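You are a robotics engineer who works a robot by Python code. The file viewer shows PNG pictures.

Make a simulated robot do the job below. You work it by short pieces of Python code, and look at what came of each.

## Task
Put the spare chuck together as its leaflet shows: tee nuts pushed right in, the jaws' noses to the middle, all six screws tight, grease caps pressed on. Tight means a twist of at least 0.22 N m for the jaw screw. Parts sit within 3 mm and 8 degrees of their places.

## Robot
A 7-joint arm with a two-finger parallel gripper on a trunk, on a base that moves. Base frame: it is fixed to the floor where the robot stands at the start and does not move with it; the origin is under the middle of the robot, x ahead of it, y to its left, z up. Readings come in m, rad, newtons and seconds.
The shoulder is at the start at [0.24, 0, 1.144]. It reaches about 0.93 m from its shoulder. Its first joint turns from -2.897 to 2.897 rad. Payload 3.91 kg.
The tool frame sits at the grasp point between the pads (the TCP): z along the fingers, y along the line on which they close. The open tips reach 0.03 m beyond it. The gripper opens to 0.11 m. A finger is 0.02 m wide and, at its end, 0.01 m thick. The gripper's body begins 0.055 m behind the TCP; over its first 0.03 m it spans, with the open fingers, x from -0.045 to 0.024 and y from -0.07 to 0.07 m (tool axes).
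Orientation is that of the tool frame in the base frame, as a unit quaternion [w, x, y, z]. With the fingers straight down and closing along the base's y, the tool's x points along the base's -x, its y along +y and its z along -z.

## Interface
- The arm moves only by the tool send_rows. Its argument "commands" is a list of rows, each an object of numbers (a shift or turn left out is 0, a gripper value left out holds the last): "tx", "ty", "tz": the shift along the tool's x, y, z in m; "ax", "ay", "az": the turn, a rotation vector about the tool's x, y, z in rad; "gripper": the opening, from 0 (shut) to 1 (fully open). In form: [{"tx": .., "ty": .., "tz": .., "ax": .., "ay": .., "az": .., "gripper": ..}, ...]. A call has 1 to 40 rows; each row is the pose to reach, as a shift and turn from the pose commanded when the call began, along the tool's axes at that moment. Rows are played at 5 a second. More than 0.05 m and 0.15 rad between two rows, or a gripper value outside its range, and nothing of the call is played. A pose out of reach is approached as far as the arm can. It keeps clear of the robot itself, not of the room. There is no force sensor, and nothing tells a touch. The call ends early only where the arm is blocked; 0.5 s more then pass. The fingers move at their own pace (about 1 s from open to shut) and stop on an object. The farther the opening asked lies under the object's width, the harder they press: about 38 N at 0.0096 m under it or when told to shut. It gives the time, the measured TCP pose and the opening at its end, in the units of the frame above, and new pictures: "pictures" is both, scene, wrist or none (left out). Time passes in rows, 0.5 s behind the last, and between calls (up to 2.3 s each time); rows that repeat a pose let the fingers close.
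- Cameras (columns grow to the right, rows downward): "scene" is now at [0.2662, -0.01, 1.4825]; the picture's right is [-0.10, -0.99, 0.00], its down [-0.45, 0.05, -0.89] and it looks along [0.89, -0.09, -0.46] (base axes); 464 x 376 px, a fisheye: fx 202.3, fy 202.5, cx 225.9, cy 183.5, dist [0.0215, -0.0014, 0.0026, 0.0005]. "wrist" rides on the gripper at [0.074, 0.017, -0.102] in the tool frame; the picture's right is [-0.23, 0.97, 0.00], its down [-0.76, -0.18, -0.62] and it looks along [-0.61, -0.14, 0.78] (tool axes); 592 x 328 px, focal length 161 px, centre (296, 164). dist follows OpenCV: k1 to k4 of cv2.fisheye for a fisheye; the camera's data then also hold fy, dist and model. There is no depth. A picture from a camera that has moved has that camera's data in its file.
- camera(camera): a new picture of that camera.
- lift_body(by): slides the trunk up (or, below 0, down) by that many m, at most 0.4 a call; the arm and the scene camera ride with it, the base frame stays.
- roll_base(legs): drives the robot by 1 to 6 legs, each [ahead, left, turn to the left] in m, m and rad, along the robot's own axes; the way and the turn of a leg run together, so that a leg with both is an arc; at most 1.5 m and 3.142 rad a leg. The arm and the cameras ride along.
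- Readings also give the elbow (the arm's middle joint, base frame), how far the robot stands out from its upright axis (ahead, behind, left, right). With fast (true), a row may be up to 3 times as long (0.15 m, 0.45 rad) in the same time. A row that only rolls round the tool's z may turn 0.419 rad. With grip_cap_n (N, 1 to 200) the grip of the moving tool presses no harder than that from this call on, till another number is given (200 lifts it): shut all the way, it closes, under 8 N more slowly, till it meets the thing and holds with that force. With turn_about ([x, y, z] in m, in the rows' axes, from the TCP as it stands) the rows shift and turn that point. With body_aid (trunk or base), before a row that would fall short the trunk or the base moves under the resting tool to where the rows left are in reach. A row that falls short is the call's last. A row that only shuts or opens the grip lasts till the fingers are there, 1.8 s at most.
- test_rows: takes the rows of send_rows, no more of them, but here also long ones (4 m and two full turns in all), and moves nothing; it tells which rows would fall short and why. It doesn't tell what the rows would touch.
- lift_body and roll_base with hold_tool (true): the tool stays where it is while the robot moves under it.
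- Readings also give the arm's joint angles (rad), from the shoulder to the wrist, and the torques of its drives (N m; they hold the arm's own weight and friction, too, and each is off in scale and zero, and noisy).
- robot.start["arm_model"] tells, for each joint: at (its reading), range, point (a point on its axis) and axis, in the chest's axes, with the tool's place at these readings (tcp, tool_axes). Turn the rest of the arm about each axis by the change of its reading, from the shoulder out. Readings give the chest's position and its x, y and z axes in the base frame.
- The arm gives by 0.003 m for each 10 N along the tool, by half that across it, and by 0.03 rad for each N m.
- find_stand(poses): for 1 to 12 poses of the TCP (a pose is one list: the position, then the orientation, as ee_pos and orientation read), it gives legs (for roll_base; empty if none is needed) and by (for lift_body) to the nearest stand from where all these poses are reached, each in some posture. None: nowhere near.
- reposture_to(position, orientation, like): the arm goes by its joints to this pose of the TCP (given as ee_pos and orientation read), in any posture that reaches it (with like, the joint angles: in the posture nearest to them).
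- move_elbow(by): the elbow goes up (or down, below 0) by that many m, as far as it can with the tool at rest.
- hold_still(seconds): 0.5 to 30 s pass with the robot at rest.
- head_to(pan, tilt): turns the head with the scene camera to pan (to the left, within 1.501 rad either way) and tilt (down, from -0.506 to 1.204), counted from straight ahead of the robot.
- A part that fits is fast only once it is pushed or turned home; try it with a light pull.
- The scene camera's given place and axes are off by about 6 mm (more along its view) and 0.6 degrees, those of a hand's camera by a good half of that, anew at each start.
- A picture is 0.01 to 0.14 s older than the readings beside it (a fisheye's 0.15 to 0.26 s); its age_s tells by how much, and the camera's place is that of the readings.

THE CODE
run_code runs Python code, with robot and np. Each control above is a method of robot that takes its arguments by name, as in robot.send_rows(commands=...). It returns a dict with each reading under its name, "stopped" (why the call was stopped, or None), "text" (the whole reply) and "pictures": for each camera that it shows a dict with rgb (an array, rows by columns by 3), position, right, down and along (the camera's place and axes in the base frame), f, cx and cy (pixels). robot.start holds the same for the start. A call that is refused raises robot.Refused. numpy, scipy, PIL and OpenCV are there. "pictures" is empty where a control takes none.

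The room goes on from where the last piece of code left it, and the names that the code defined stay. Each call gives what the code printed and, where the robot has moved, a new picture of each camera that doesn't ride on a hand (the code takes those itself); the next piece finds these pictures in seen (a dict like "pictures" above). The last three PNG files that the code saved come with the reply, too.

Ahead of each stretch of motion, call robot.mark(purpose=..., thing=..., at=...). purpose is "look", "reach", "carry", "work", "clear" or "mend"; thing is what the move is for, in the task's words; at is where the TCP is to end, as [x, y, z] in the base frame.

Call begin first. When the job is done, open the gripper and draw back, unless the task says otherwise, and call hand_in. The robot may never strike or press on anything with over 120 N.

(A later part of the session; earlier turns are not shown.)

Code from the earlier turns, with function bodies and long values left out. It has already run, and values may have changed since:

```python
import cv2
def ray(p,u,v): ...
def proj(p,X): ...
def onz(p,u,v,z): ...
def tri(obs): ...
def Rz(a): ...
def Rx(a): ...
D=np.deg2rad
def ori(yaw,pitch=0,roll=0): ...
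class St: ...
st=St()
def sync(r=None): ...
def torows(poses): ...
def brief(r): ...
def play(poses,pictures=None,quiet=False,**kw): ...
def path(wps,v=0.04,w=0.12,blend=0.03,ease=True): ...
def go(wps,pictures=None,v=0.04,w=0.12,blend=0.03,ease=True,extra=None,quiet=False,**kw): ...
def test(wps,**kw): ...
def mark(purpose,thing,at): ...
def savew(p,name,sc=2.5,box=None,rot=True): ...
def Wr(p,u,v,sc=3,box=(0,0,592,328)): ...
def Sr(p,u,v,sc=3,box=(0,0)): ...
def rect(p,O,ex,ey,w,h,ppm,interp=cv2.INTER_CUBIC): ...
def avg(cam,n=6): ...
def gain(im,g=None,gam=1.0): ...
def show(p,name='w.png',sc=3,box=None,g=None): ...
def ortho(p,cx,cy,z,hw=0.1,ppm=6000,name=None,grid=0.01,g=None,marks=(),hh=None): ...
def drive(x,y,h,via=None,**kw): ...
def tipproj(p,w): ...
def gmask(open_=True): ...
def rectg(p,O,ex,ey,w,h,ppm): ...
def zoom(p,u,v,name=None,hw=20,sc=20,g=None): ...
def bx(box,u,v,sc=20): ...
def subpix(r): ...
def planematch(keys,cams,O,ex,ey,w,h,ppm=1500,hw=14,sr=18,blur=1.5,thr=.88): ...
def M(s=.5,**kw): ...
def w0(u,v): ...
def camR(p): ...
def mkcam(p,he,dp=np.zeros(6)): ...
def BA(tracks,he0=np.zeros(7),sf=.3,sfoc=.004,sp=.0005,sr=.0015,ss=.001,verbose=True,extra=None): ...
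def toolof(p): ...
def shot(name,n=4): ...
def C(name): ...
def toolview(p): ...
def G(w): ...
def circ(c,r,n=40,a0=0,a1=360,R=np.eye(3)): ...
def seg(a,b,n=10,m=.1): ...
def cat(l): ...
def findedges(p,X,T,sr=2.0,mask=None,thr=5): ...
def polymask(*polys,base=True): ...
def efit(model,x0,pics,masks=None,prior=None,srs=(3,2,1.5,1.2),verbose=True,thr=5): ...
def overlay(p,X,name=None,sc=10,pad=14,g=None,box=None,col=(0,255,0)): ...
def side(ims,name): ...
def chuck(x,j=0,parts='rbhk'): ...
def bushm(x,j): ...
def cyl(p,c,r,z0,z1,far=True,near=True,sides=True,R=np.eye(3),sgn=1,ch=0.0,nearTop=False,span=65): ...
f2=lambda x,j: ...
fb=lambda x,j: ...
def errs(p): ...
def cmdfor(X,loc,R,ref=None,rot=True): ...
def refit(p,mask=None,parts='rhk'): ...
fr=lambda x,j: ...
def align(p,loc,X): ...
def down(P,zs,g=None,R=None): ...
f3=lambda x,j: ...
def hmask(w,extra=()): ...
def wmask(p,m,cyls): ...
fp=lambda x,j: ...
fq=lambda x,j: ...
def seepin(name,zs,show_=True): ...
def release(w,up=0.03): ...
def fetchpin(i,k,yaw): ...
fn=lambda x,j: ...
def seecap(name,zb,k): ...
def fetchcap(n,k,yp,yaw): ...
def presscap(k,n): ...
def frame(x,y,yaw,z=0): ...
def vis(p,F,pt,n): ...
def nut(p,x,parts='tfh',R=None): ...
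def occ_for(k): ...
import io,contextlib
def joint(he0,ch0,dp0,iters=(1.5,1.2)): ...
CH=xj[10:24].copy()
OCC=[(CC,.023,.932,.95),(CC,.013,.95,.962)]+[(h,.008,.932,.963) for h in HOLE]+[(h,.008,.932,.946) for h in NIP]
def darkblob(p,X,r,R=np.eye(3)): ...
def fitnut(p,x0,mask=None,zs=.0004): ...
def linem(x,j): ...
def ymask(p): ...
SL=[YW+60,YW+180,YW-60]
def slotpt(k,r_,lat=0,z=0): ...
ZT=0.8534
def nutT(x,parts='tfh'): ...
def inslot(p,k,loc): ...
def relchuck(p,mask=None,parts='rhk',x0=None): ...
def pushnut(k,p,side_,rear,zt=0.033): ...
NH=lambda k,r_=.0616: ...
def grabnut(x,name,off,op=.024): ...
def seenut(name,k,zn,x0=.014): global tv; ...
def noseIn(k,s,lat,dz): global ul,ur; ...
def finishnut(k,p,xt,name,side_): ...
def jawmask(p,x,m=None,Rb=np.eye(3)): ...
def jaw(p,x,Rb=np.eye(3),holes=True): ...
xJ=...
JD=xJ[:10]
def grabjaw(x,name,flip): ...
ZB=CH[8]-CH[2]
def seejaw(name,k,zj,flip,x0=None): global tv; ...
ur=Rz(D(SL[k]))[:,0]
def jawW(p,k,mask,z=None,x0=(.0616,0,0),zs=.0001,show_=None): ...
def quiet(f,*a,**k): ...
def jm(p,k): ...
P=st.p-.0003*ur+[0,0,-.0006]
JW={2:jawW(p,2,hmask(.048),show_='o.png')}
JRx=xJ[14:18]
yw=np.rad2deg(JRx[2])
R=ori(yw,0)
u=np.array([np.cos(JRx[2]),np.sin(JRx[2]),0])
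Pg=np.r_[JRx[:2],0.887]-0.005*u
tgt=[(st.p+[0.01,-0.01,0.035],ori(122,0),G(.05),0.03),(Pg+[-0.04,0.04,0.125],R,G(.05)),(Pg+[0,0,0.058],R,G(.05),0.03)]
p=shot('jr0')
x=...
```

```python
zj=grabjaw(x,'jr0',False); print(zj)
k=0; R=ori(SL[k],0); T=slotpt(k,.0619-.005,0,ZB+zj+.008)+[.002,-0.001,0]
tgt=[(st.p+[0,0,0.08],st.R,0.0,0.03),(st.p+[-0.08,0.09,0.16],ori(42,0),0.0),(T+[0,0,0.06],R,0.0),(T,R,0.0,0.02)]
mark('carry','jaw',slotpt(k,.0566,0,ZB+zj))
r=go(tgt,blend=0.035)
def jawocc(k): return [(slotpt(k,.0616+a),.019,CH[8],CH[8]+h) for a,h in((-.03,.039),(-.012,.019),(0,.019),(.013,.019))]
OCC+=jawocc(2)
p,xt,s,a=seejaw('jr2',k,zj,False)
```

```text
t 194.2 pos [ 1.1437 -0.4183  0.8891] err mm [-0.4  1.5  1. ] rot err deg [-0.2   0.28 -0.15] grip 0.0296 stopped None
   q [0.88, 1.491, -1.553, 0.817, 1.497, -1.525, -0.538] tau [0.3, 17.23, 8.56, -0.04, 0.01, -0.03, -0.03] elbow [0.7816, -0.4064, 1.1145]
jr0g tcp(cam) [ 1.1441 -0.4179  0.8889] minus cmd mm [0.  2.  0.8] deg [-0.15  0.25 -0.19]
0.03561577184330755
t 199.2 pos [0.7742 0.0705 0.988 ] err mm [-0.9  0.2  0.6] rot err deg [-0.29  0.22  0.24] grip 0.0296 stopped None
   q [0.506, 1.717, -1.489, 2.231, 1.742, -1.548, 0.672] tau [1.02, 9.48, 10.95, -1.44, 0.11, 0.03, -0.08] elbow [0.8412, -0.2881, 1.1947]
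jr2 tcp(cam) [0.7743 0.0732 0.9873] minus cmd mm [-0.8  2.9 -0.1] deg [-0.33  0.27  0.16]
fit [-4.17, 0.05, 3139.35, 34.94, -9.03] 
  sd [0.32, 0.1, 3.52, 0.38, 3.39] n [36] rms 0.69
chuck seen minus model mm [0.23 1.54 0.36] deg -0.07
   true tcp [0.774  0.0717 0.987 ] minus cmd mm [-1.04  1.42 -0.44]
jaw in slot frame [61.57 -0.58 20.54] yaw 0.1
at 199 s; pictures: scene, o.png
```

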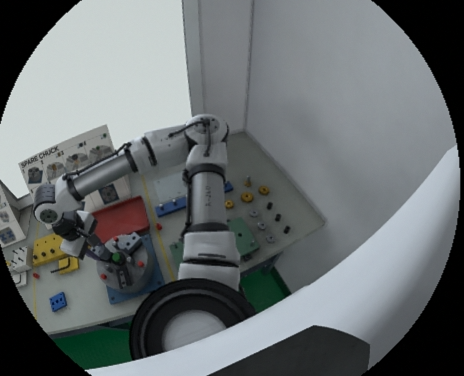

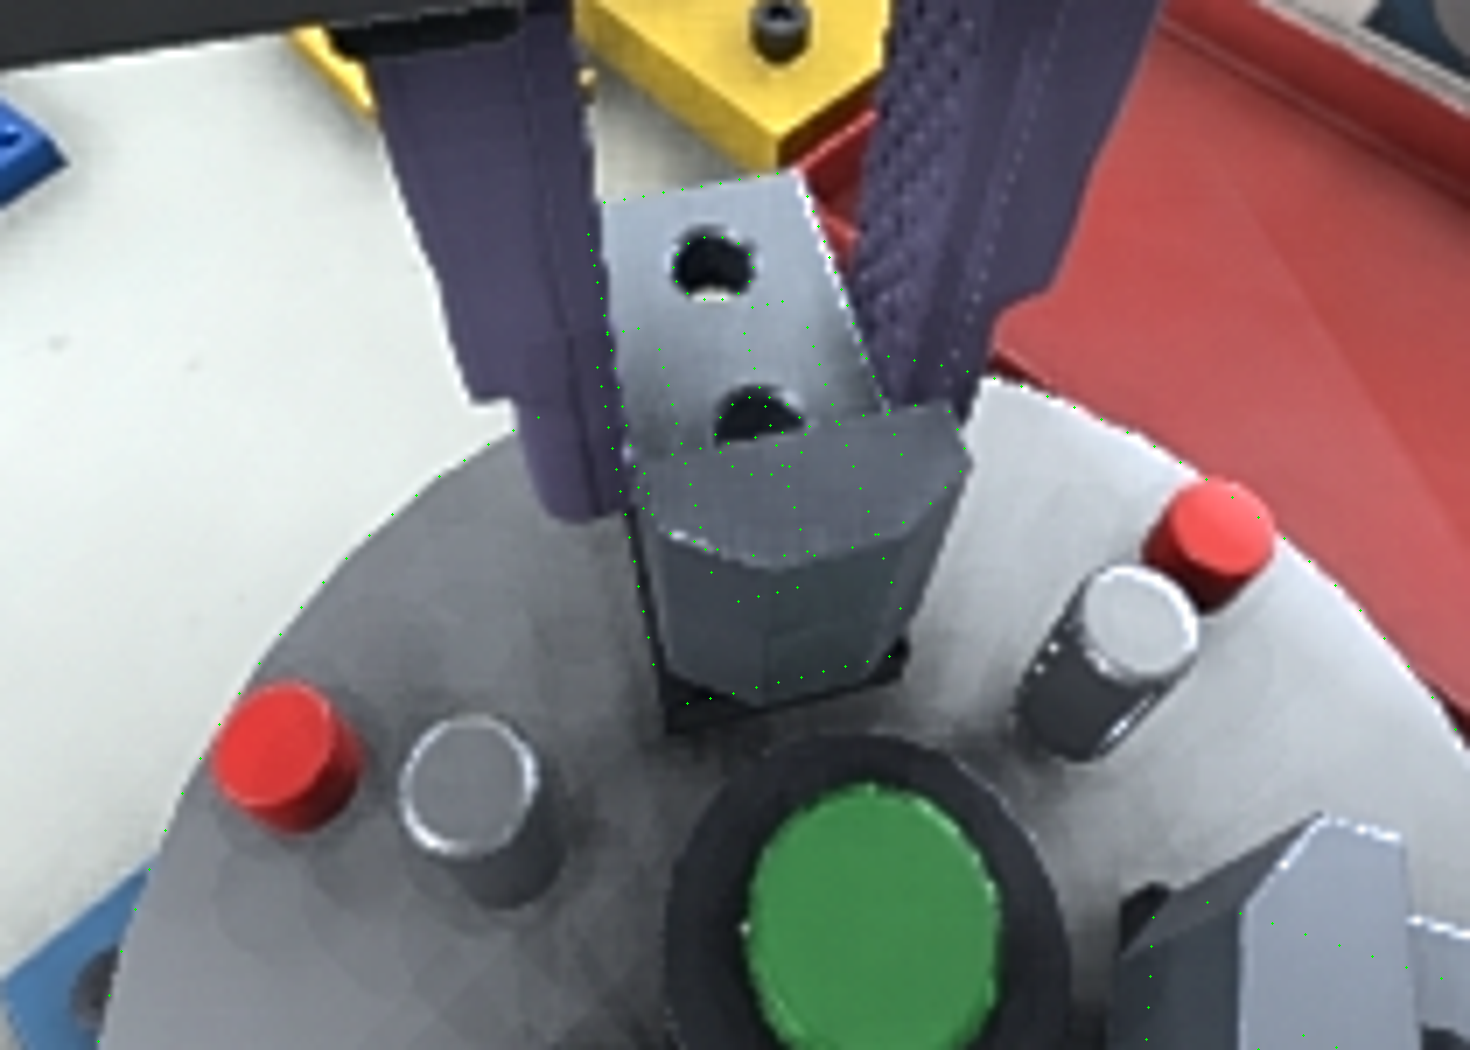

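```python
ur=Rz(D(SL[k]))[:,0]; ul=Rz(D(SL[k]))[:,1]
P=st.p+.0002*ur+.0003*ul
r=play(down(P,[P[2]-.003,P[2]-.006,P[2]-.0078],0.))
p,xt2,s2,a2=seejaw('jr3',k,zj,False,xt)
q=C('jr3'); q=quiet(refit,q,wmask(q,jm(q,k),OCC),'rk'); print(inslot(q,k,[0,0,0])*1e3); x=jawW(q,k,hmask(.0315),0,zs=.00002)
```

```text
t 200.2 pos [0.774  0.0707 0.9792] err mm [-0.9  0.1 -0.4] rot err deg [-0.29  0.22  0.24] grip 0.0296 stopped None
   q [0.504, 1.717, -1.51, 2.232, 1.728, -1.531, 0.674] tau [-0.01, 9.23, 10.53, -1.42, 0.01, 0.07, -0.03] elbow [0.841, -0.2845, 1.1955]
jr3 tcp(cam) [0.774  0.0715 0.9793] minus cmd mm [-0.9  1.  -0.3] deg [-0.25  0.24  0.15]
fit [-3.84, 0.14, 3137.68, 34.52, -8.98] 
  sd [0.32, 0.1, 3.57, 0.38, 3.37] n [37] rms 0.64
chuck seen minus model mm [ 0.14 -0.59 -0.45] deg -0.05
   true tcp [0.7738 0.0721 0.9798] minus cmd mm [-1.07  1.58  0.18]
jaw in slot frame [61.65 -0.11 13.79] yaw -0.02
[57.9975 -0.337  48.3319]
fit [62.63, -0.39, -1.14, 0.0] 
  sd [0.07, 0.07, 4.93, 0.02] n [39] rms 0.98
at 200 s; pictures: scene, o.png
```

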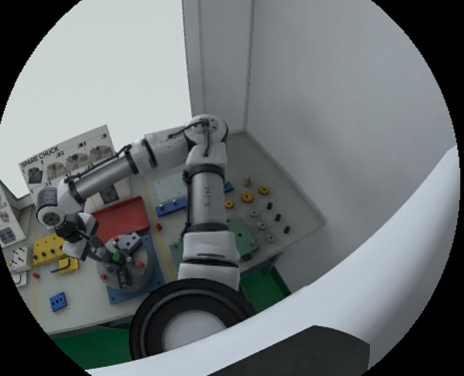

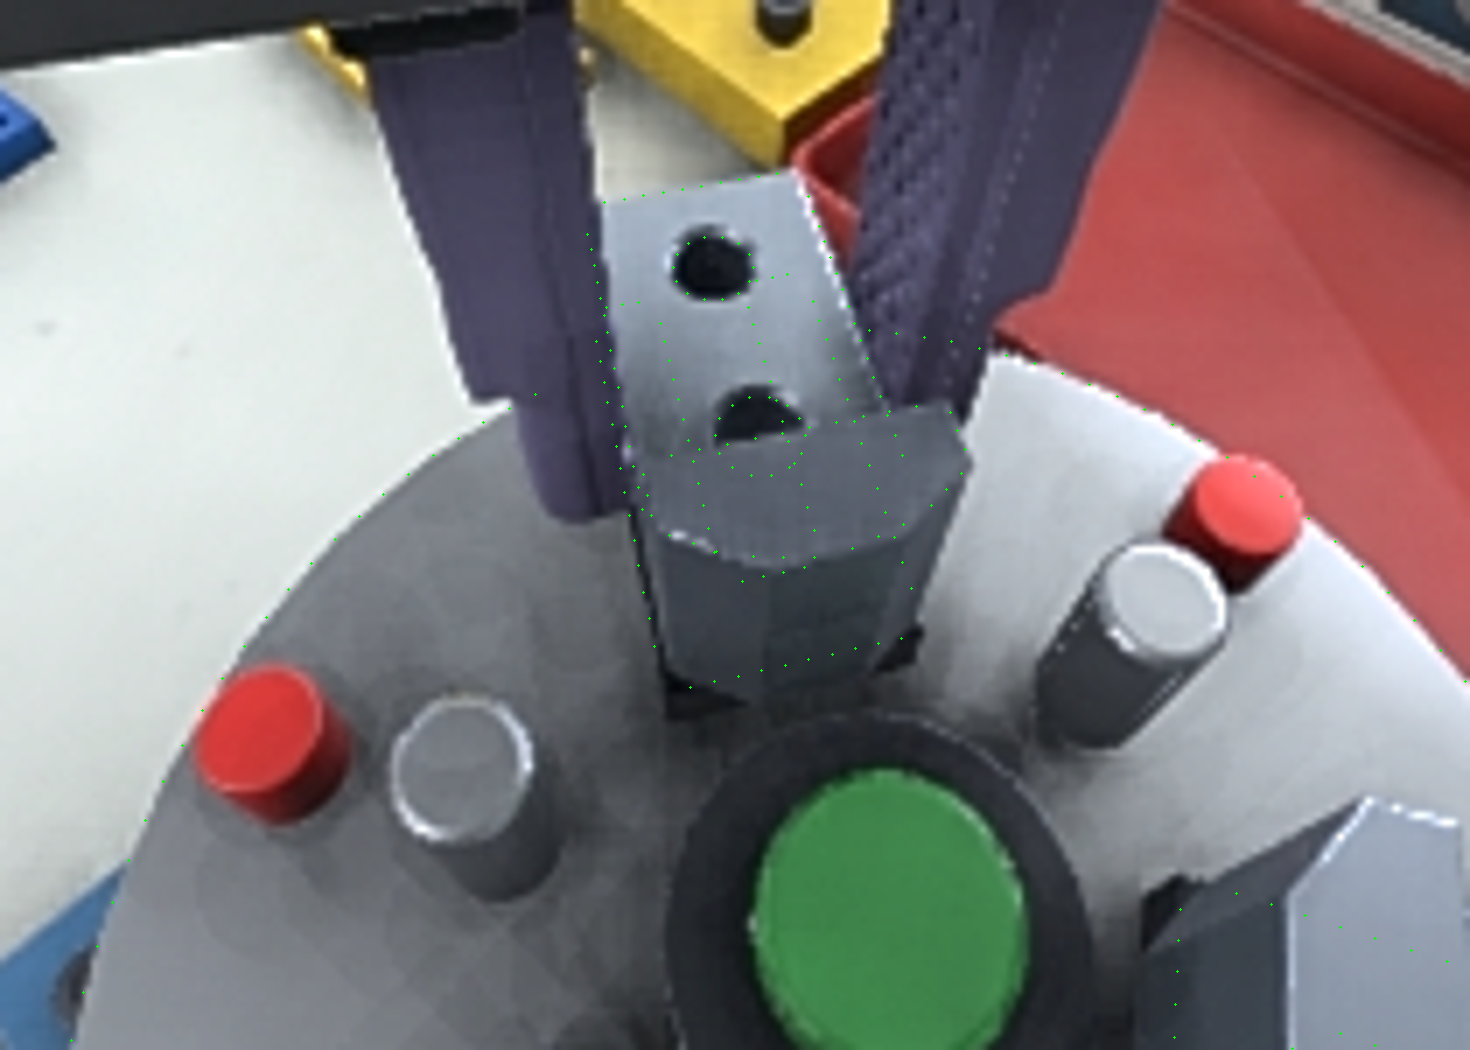

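```python
P=st.p-.0002*ur+[0,0,-.0012]
mark('clear','jaw',P+[0,0,.04])
r=play([(P,st.R,0.)]+[(P,st.R,G(.044))]*3+down(P,[P[2]+.01,P[2]+.03],G(.046)))
p=shot('jr4'); p=refit(p,wmask(p,jm(p,0),OCC),'rk'); JW[0]=jawW(p,0,hmask(.048),show_='o.png'); OCC+=jawocc(0)
r0=C('r0'); w0c=C('pw0')
def Wz(p,u,v,sc,box): return Wr(p,u,v,sc,box)
B0=(420,110,592,240)
print('jaw nose top',tri([Wr(r0,222,180),Wz(w0c,60,512,8,B0)]),'hole',tri([Wr(r0,252,205),Wz(w0c,175,540,8,B0)]))
print('leaflet BL',onz(*Wz(w0c,535,447,8,B0),ZT),'rack corner',onz(*Wz(w0c,125,712,8,B0),.865))
for a in [(95,545),(280,515),(460,475),(620,440)]: print('finger top at z .915',onz(*Wz(w0c,*a,8,B0),.915))
for a in [(220,655),(395,615),(555,585),(710,548)]: print('finger foot',onz(*Wz(w0c,*a,8,B0),.866))
show(r0,'w.png',box=(470,235,580,285),sc=14)
```

```text
t 202.4 pos [0.7739 0.0702 1.0084] err mm [-0.9 -0.2 -0. ] rot err deg [-0.13  0.19  0.24] grip 0.0458 stopped None
   q [0.506, 1.744, -1.44, 2.22, 1.791, -1.571, 0.67] tau [0.13, 9.03, 9.47, -1.85, 0.07, 0.06, -0.06] elbow [0.8398, -0.2844, 1.2089]
jr4 tcp(cam) [0.7729 0.0717 1.0082] minus cmd mm [-1.9  1.3 -0.2] deg [-0.21  0.18  0.1 ]
chuck seen minus model mm [-0.08 -0.53 -0.05] deg -0.04
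   true tcp [0.7729 0.0722 1.0083] minus cmd mm [-1.89  1.82 -0.13]
fit [61.48, 0.12, -15.95, 0.08] 
  sd [0.08, 0.05, 3.16, 0.1] n [77] rms 1.07
jaw nose top (array([0.865 , 1.0658, 0.8912]), [0.0021574562249537105, 0.0021574562249536437]) hole (array([0.8689, 1.0563, 0.869 ]), [0.0016061976857846179, 0.0016061976857843245])
leaflet BL [0.9244 0.9795 0.8534] rack corner [0.7787 1.0174 0.865 ]
finger top at z .915 [0.8117 0.9935 0.915 ]
finger top at z .915 [0.8145 0.9407 0.915 ]
finger top at z .915 [0.8238 0.891  0.915 ]
finger top at z .915 [0.8322 0.8443 0.915 ]
finger foot [0.8012 1.0022 0.866 ]
finger foot [0.8093 0.9514 0.866 ]
finger foot [0.8131 0.9006 0.866 ]
finger foot [0.8219 0.8518 0.866 ]
at 202 s; pictures: scene, o.png, w.png
```

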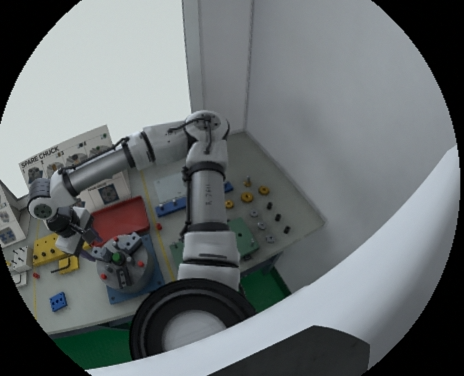

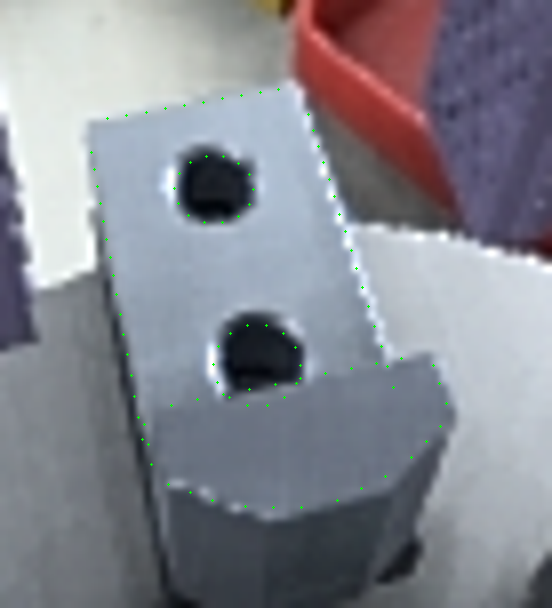

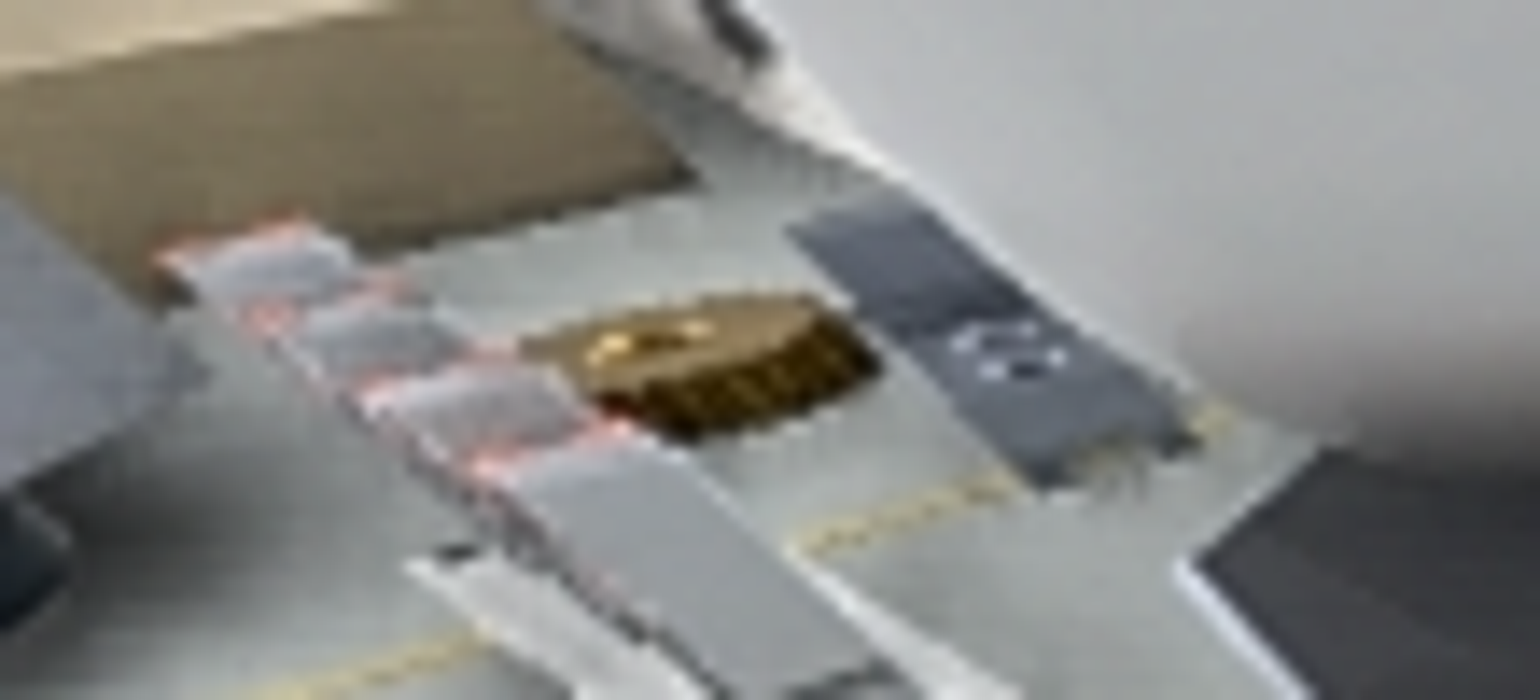

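```python
mark('reach','jaw',(0.815,1.015,1.05))
r=go([(st.p+[0.005,0.005,0.035],ori(70,0),G(.05),0.03),((0.94,0.14,1.05),ori(98,0),G(.05))],blend=0.03)
SID=4
r=drive(0.133,0.66,0.122)
p=shot('f0'); show(p)
```

```text
t 204.2 pos [0.9382 0.1399 1.0516] err mm [-1.8 -0.1  1.6] rot err deg [-0.27  0.39 -0.13] grip 0.0497 stopped None
   q [0.286, 1.738, -1.447, 1.566, 1.745, -1.7, -0.284] tau [1.04, 12.42, 11.0, -1.19, 0.0, 0.11, -0.02] elbow [0.8538, -0.2058, 1.2063]
time: 211.7
ee_pos: [0.813, 1.0199, 1.0501]
orientation: [0.002, 0.753, -0.658, 0.0]
grip_width: 0.0497
joint angles: [0.286, 1.738, -1.447, 1.569, 1.744, -1.696, -0.281]
joint torques: [0.42, 12.49, 10.85, -1.23, 0.04, 0.04, -0.04]
elbow: [0.7326, 0.6742, 1.2052]
trunk travel left (down, up): [-0.656, 0.027]
robot x, y, heading: [0.1329, 0.6669, 0.119]
stands out: [0.773, 0.34, 0.34, 0.34]
chest position: [0.2733, 0.6834, 1.1409]
chest axes: [[0.9926, 0.1211, 0.0001], [-0.1211, 0.9926, -0.0001], [-0.0001, 0.0001, 1.0]]
head pan, tilt: [-0.45, 0.848]
f0 tcp(cam) [0.8137 1.0202 1.0501] minus cmd mm [0.7 0.3 0. ] deg [-0.03  0.04  0.07]
at 212 s; pictures: scene, w.png
```

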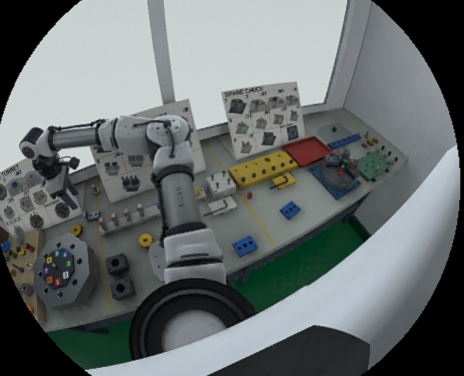

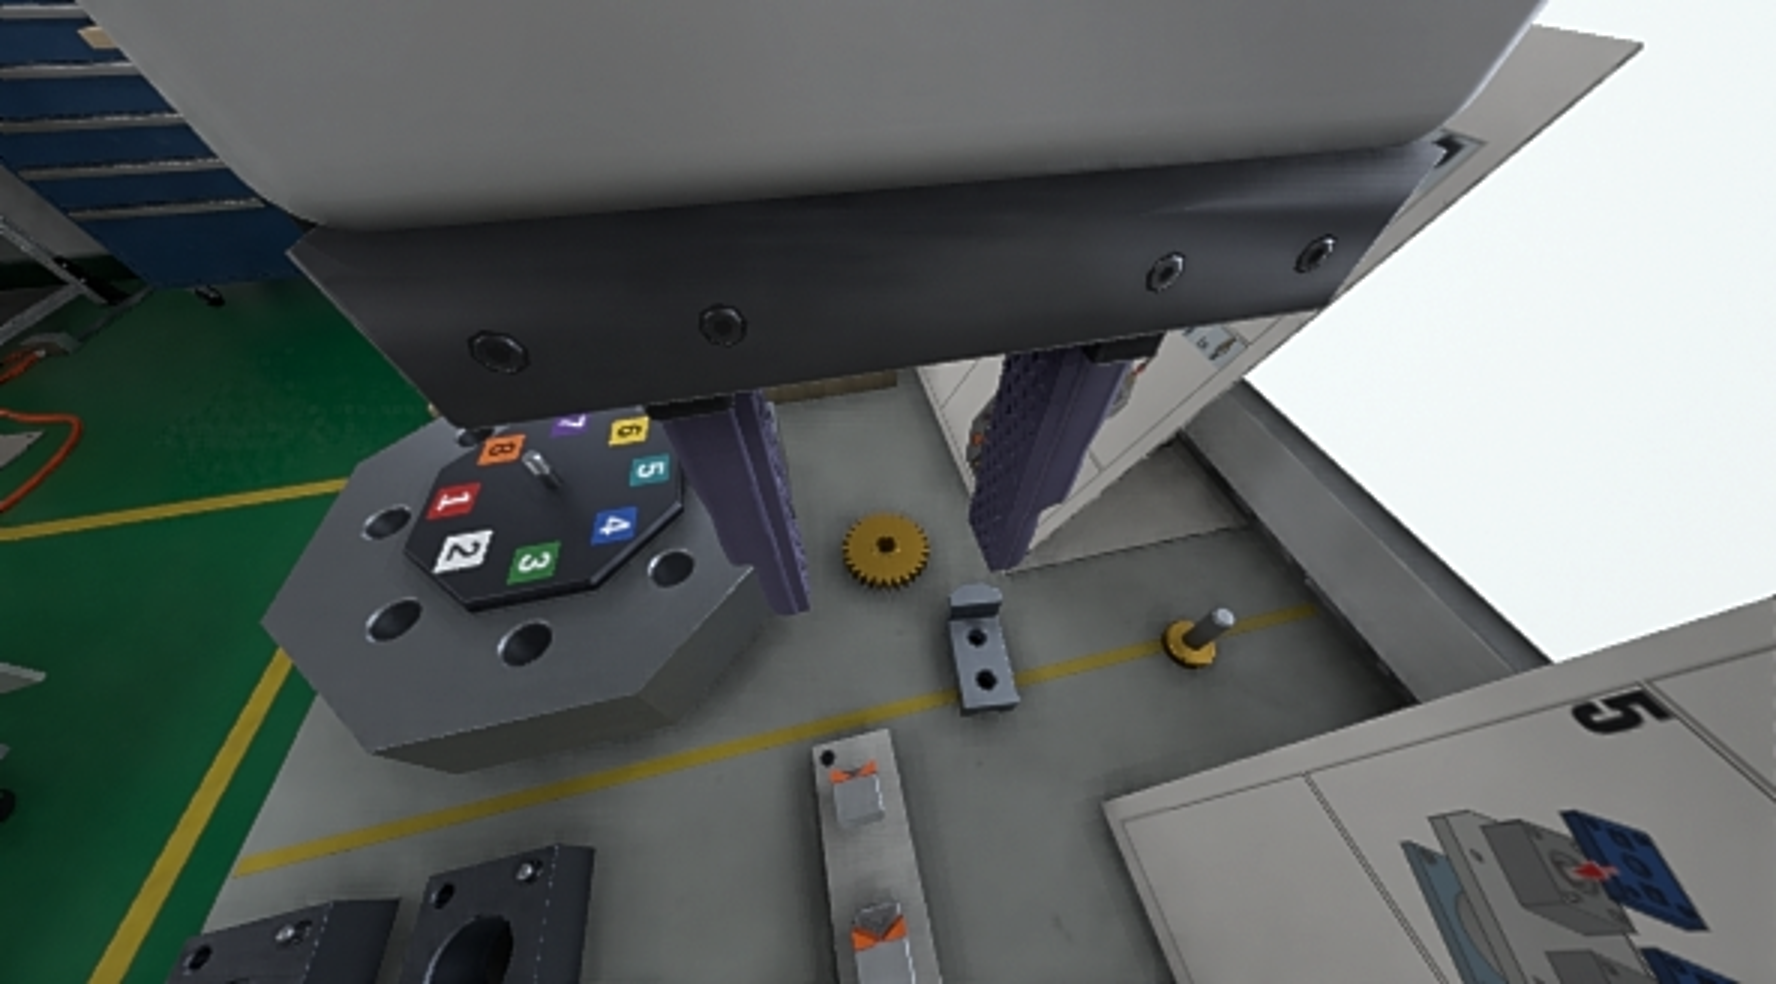

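```python
p=C('f0')
o=onz(*Wr(p,986,680),ZT+.017); i=onz(*Wr(p,976,637),ZT+.017); print(o,i,np.linalg.norm(o-i))
x0=[*( (o+i)/2)[:2],np.arctan2(*(o-i)[1::-1]),ZT]
x=efit(lambda x,j:jaw(p,np.r_[x,JD]),x0,[p],[jawmask(p,x0)],prior=[.005,.005,.1,.0005])
print(x,np.rad2deg(x[2]))
overlay(p,jaw(p,np.r_[x,JD])[0],'o.png',sc=10,pad=30); show(p,'w.png')
```

```text
[0.8674 1.0287 0.8704] [0.867  1.0534 0.8704] 0.024775608902304444
fit [867.5, 1040.78, -1566.82, 853.91] 
  sd [0.1, 0.15, 3.57, 0.37] n [136] rms 0.79
[ 0.8675  1.0408 -1.5668  0.8539] -89.77214827504929
at 212 s; pictures: o.png, w.png
```

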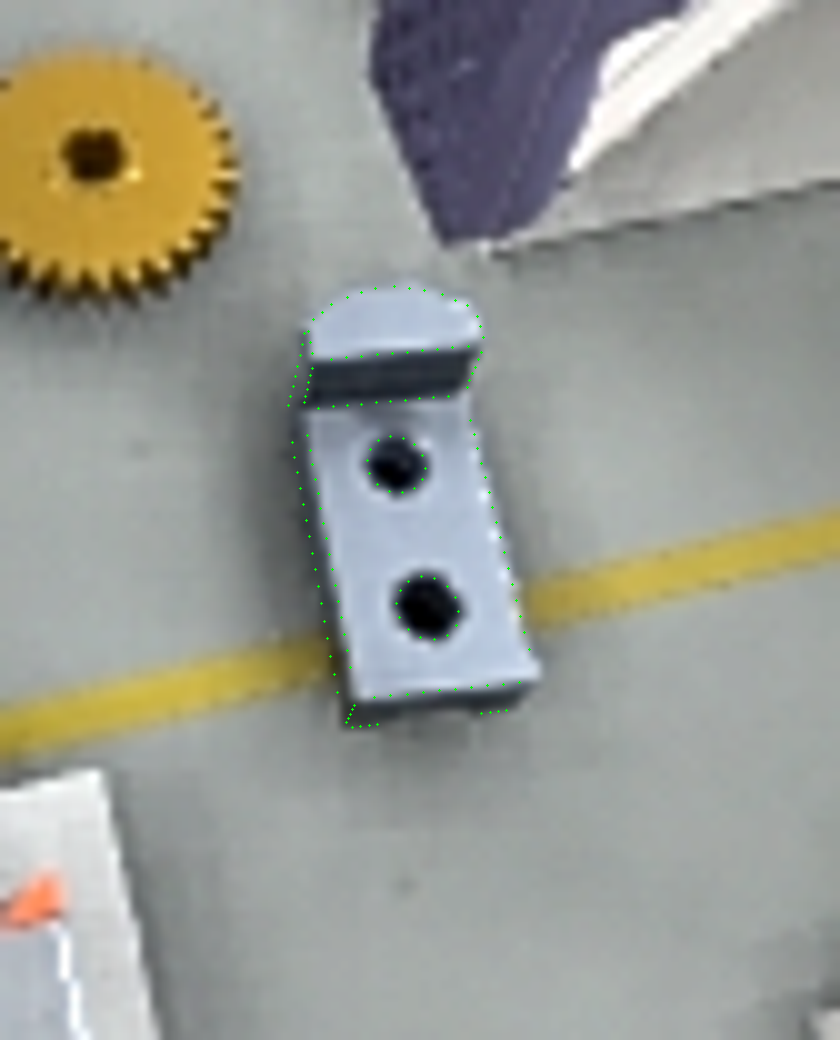

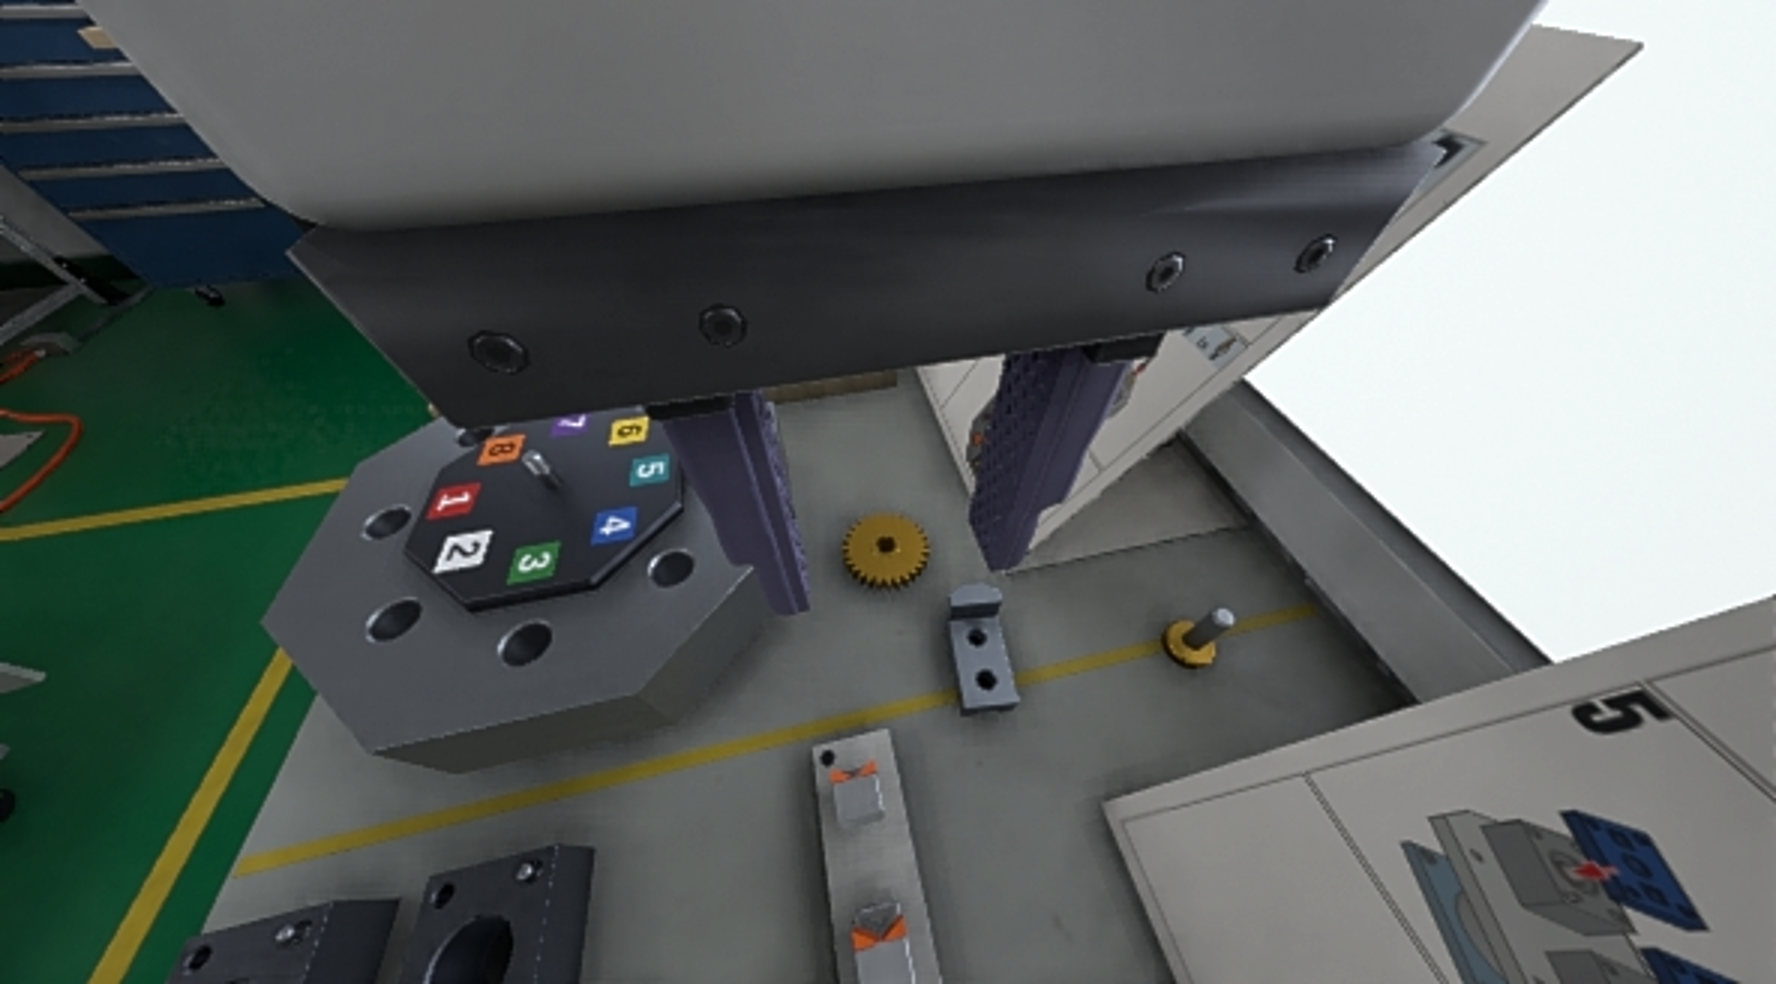

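```python
xj=x.copy()
for uv in [(1003,572),(1247,528),(1103,801),(1190,650),(885,548)]:
    print(uv,onz(*Wr(p,*uv),ZT+.002))
# leaning edges: intersect rays with the upright plane through the base edge
def onplane(o_,d_,P0,n): return o_+d_*((P0-o_)@n)/(d_@n)
A=onz(*Wr(p,1003,572),ZT+.002);B=onz(*Wr(p,1247,528),ZT+.002); n=np.cross(B-A,[0,0,1]); n/=np.linalg.norm(n)
for uv in [(1150,470),(1300,335),(1640,45)]: print('third',onplane(*ray(*Wr(p,*uv)),A,n))
A=onz(*Wr(p,1103,801),ZT+.002); n=Rz(D(7.3))@[0,1,0]
for uv in [(1410,700),(1770,598)]: print('twin',onplane(*ray(*Wr(p,*uv)),A,n))
yw=np.rad2deg(xj[2])+180
P=np.r_[xj[:2],0.945]-0.005*np.array([np.cos(xj[2]),np.sin(xj[2]),0])
test([(P,ori(yw,0),G(.046)),(np.r_[P[:2],.887],ori(yw,0),G(.046))])
```

```text
(1003, 572) [0.8981 1.1022 0.8554]
(1247, 528) [1.0825 1.1209 0.8554]
(1103, 801) [0.9168 0.9685 0.8554]
(1190, 650) [0.9983 1.039  0.8554]
(885, 548) [0.8202 1.1286 0.8554]
third [0.9648 1.109  0.9455]
third [0.9974 1.1123 1.0259]
third [1.0412 1.1167 1.1168]
twin [0.9509 0.9729 1.0066]
twin [1.0642 0.9874 1.0174]
every row is in reach
at 212 s; pictures: scene
```

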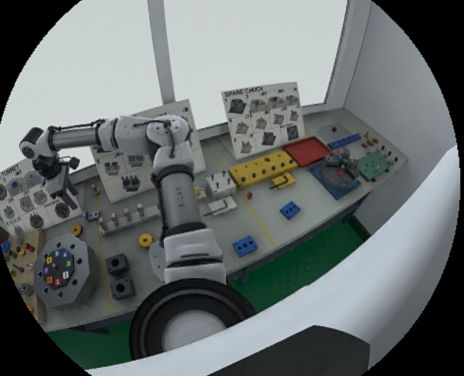

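```python
mark('reach','jaw',np.r_[P[:2],.887])
go([(P+[0,0,.035],ori(yw,0),G(.046)),(P,ori(yw,0),G(.046))])
p=shot('f1')
x=efit(lambda x,j:jaw(p,np.r_[x,JD]),xj,[p],[jawmask(p,xj,hmask(.046))],prior=[.005,.005,.1,.0005])
print(x,np.rad2deg(x[2]))
overlay(p,jaw(p,np.r_[x,JD])[0],'o.png',sc=8,pad=30)
```

```text
t 213.0 pos [0.8686 1.0453 0.9453] err mm [ 1.1 -0.5  0.3] rot err deg [-0.08  0.08  0.18] grip 0.0469 stopped None
   q [0.183, 1.609, -1.58, 1.349, 1.611, -1.573, -0.29] tau [1.1, 13.64, 10.47, -0.43, 0.0, 0.1, -0.02] elbow [0.7333, 0.7081, 1.1485]
f1 tcp(cam) [0.8679 1.0471 0.9443] minus cmd mm [ 0.4  1.3 -0.7] deg [-0.16  0.09  0.26]
fit [867.77, 1041.56, -1562.29, 853.71] 
  sd [0.05, 0.08, 2.32, 0.2] n [120] rms 0.74
[ 0.8678  1.0416 -1.5623  0.8537] -89.51288804675175
at 213 s; pictures: scene, o.png
```

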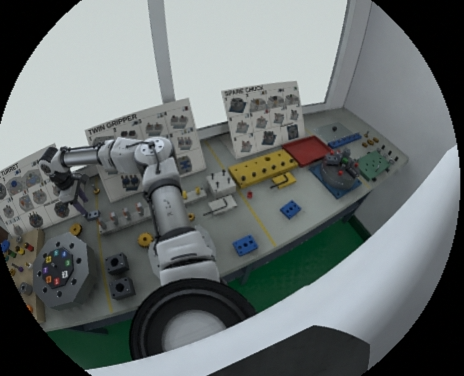

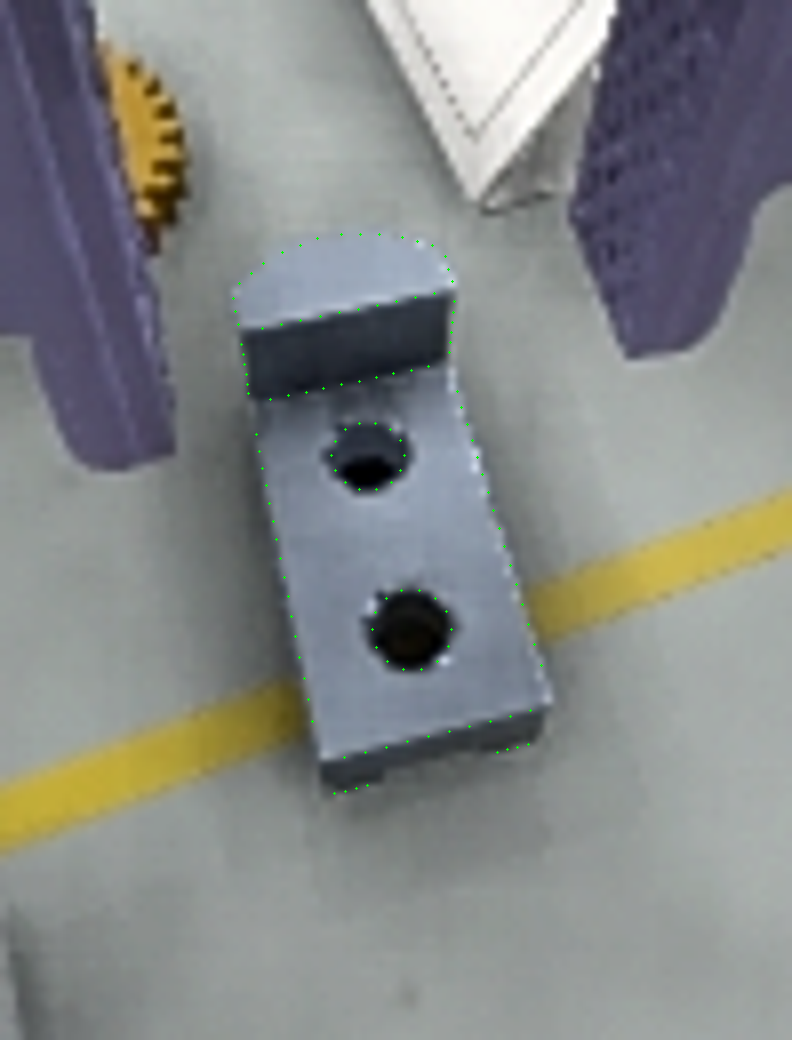

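```python
zj=grabjaw(x,'f1',True); print('zj',zj)
Pt=slotpt(1,.0614-.005,0,ZB+zj)
mark('carry','jaw',Pt)
P0=st.p.copy()
go([(P0+[0,0,.09],st.R,0.),(np.array([.82,.99,1.06]),ori(80,0),0.)],blend=.05)
show(shot('f2'),'w.png',sc=2)
```

```text
t 214.9 pos [0.8684 1.0446 0.8867] err mm [ 1.1 -0.7 -1. ] rot err deg [-0.16  0.09  0.17] grip 0.0299 stopped None
   q [0.18, 1.545, -1.639, 1.346, 1.56, -1.499, -0.29] tau [0.19, 14.09, 11.38, -0.22, 0.08, 0.09, -0.07] elbow [0.7349, 0.7088, 1.118]
f1g tcp(cam) [0.8678 1.0464 0.888 ] minus cmd mm [0.5 1.1 0.3] deg [-0.29  0.18  0.2 ]
zj 0.03395613780720852
t 216.7 pos [0.8206 0.9883 1.0607] err mm [ 0.6 -1.7  0.7] rot err deg [ 0.07 -0.09  0.18] grip 0.0299 stopped None
   q [0.365, 1.768, -1.421, 1.607, 1.773, -1.709, -0.005] tau [-0.14, 13.05, 12.04, -1.88, 0.11, -0.1, -0.09] elbow [0.7252, 0.6456, 1.2092]
f2 tcp(cam) [0.8211 0.9914 1.0609] minus cmd mm [1.1 1.4 0.9] deg [ 0.04 -0.07  0.19]
at 217 s; pictures: scene, w.png
```

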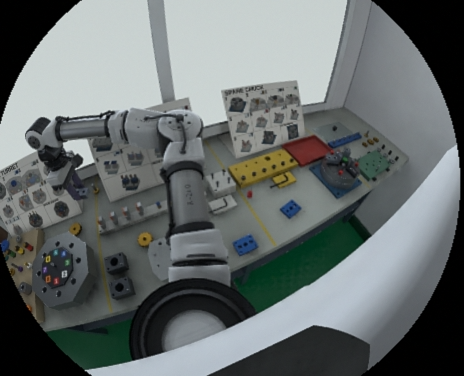

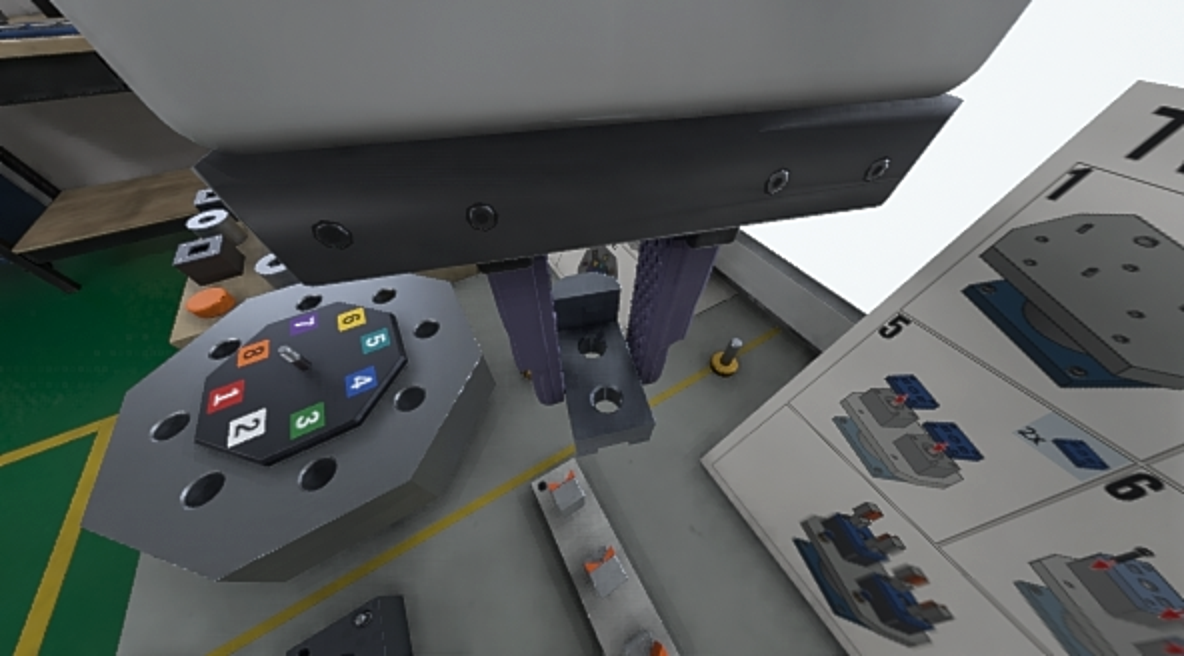

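```python
SID=5
r=drive(0.122,0.141,0.122)
Rk=ori(SL[1]+180,0)
wps=[(np.array([.72,.10,1.055]),ori(15,0),0.),(Pt+[0,0,.05],Rk,0.),(Pt+[0,0,.010],Rk,0.)]
test(wps)
```

```text
time: 221.5
ee_pos: [0.8102, 0.4644, 1.06]
orientation: [0.0, -0.646, 0.763, -0.001]
grip_width: 0.0299
joint angles: [0.363, 1.766, -1.422, 1.606, 1.772, -1.709, -0.007]
joint torques: [0.65, 12.97, 12.21, -1.63, 0.07, 0.1, -0.04]
elbow: [0.7161, 0.1194, 1.2074]
trunk travel left (down, up): [-0.648, 0.034]
robot x, y, heading: [0.1268, 0.136, 0.122]
stands out: [0.781, 0.34, 0.34, 0.34]
chest position: [0.2652, 0.1558, 1.1333]
chest axes: [[0.9918, 0.1275, -0.0001], [-0.1275, 0.9918, 0.0001], [0.0002, -0.0001, 1.0]]
head pan, tilt: [-0.45, 0.848]
every row is in reach
at 222 s; pictures: scene
```

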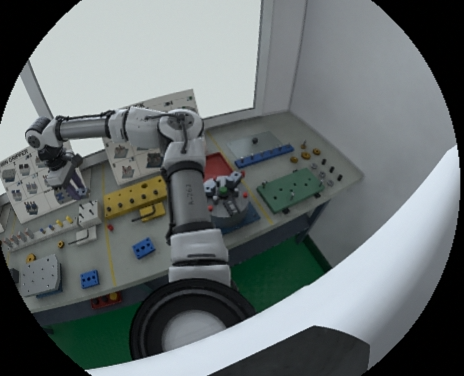

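```python
go(wps,blend=.04)
p,xt,s,a=seejaw('f3',1,zj,True)
```

```text
t 225.0 pos [0.6946 0.0115 0.9879] err mm [-0.6 -0.1  0.1] rot err deg [ 0.24 -0.1  -0.11] grip 0.0299 stopped None
   q [1.698, 1.59, -1.401, 2.262, 1.695, -1.686, 0.574] tau [0.12, 9.77, 10.97, -0.89, 0.16, -0.09, -0.04] elbow [0.3992, -0.1936, 1.147]
f3 tcp(cam) [0.6955 0.0126 0.9876] minus cmd mm [ 0.3  1.  -0.2] deg [ 0.11  0.02 -0.03]
fit [5.57, 0.49, -3.17, 33.19, -3.82] 
  sd [0.11, 0.06, 2.12, 0.13, 3.34] n [86] rms 0.79
chuck seen minus model mm [-0.34  0.29  0.12] deg -0.0
   true tcp [0.6958 0.0123 0.9874] minus cmd mm [ 0.6   0.71 -0.31]
jaw in slot frame [61.28 -1.18 22.79] yaw -0.21
at 225 s; pictures: scene, o.png
```

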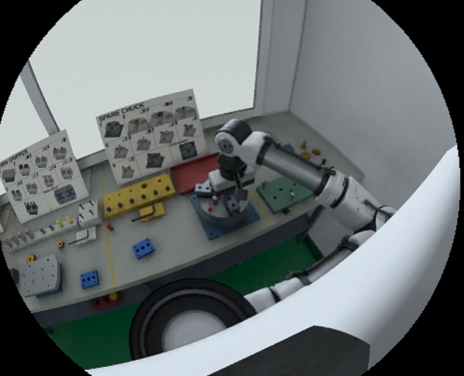

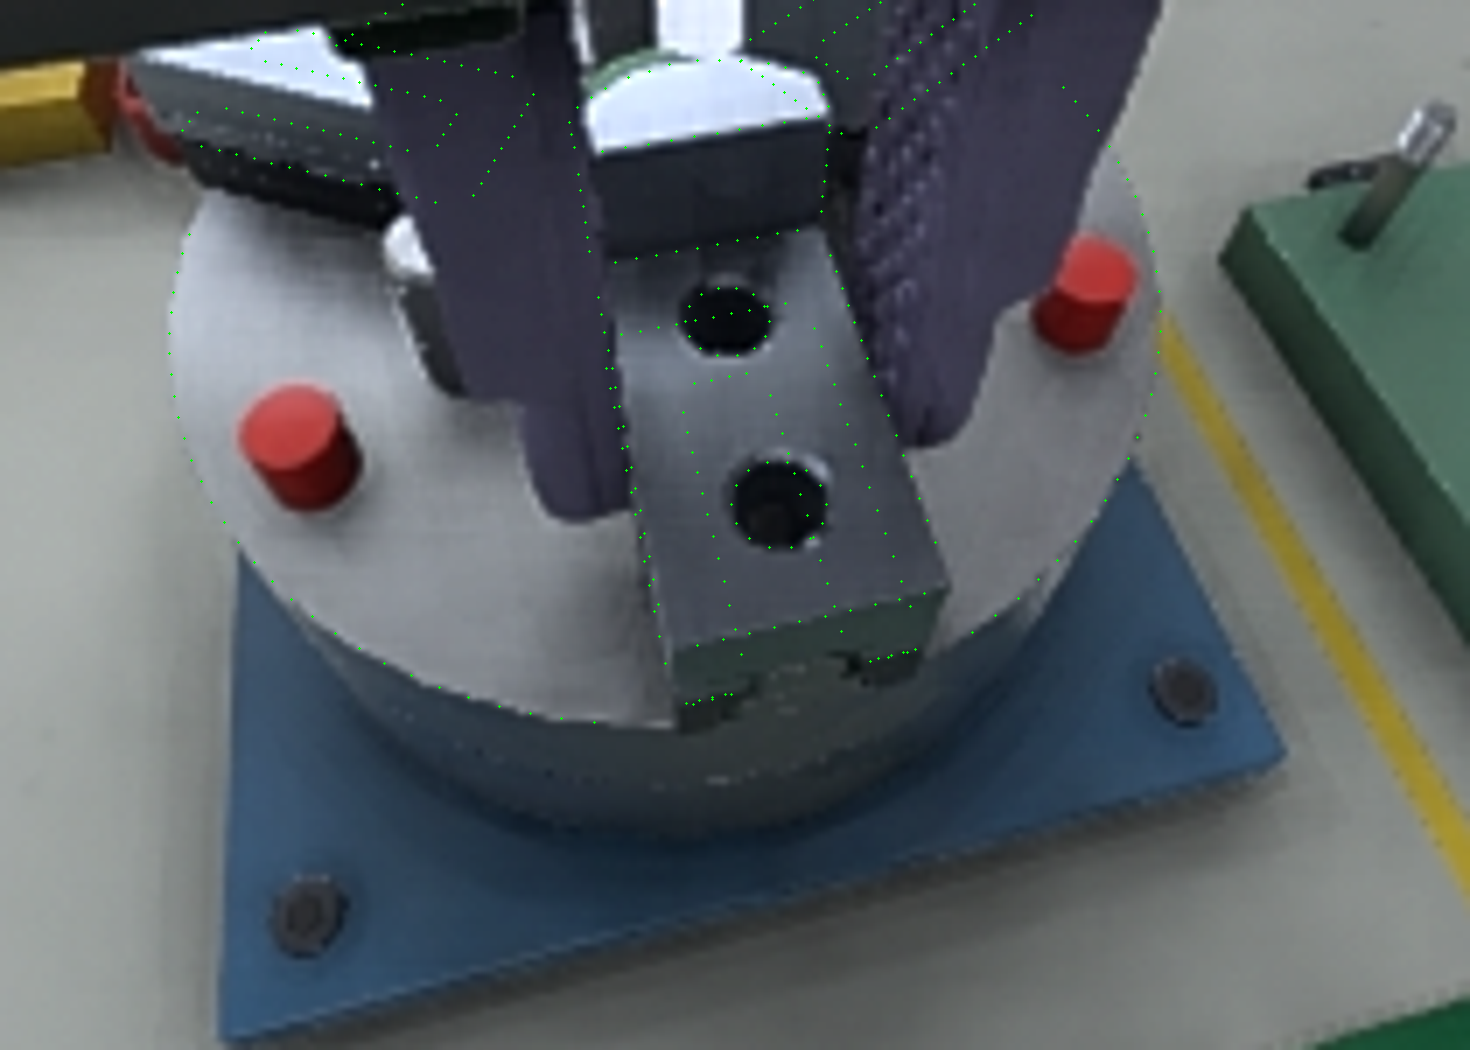

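```python
d=Rz(D(SL[1]))@np.array([.0007,.0006,0])
P=st.p+d; 
play(down(P,[P[2]-.004,P[2]-.006],0.))
p,xt,s,a=seejaw('f4',1,zj,True,x0=xt[:4])
xw=jawW(p,1,hmask(.0295),z=p['tcp'][2]-zj-CH[8]); print(xw)
```

```text
t 226.4 pos [0.6941 0.0116 0.9808] err mm [-0.5  0.7 -1. ] rot err deg [ 0.24 -0.1  -0.11] grip 0.0299 stopped None
   q [1.702, 1.581, -1.415, 2.267, 1.679, -1.681, 0.572] tau [0.7, 9.49, 10.95, -0.7, 0.1, 0.07, -0.04] elbow [0.3988, -0.1937, 1.1427]
f4 tcp(cam) [0.6945 0.0114 0.9803] minus cmd mm [-0.1  0.6 -1.5] deg [-0.02 -0.04 -0.09]
fit [5.53, 0.49, -1.15, 33.18, -1.66] 
  sd [0.11, 0.06, 2.1, 0.13, 3.34] n [86] rms 0.78
chuck seen minus model mm [-0.61 -0.71 -0.82] deg -0.0
   true tcp [0.6951 0.0121 0.9811] minus cmd mm [ 0.46  1.28 -0.68]
jaw in slot frame [61.99 -1.09 16.43] yaw -0.15
fit [61.74, -0.95, -2.86, 3.59] 
  sd [0.06, 0.05, 2.31, 0.08] n [84] rms 0.95
[ 0.0617 -0.0009 -0.0029  0.0036]
at 226 s; pictures: scene, o.png
```

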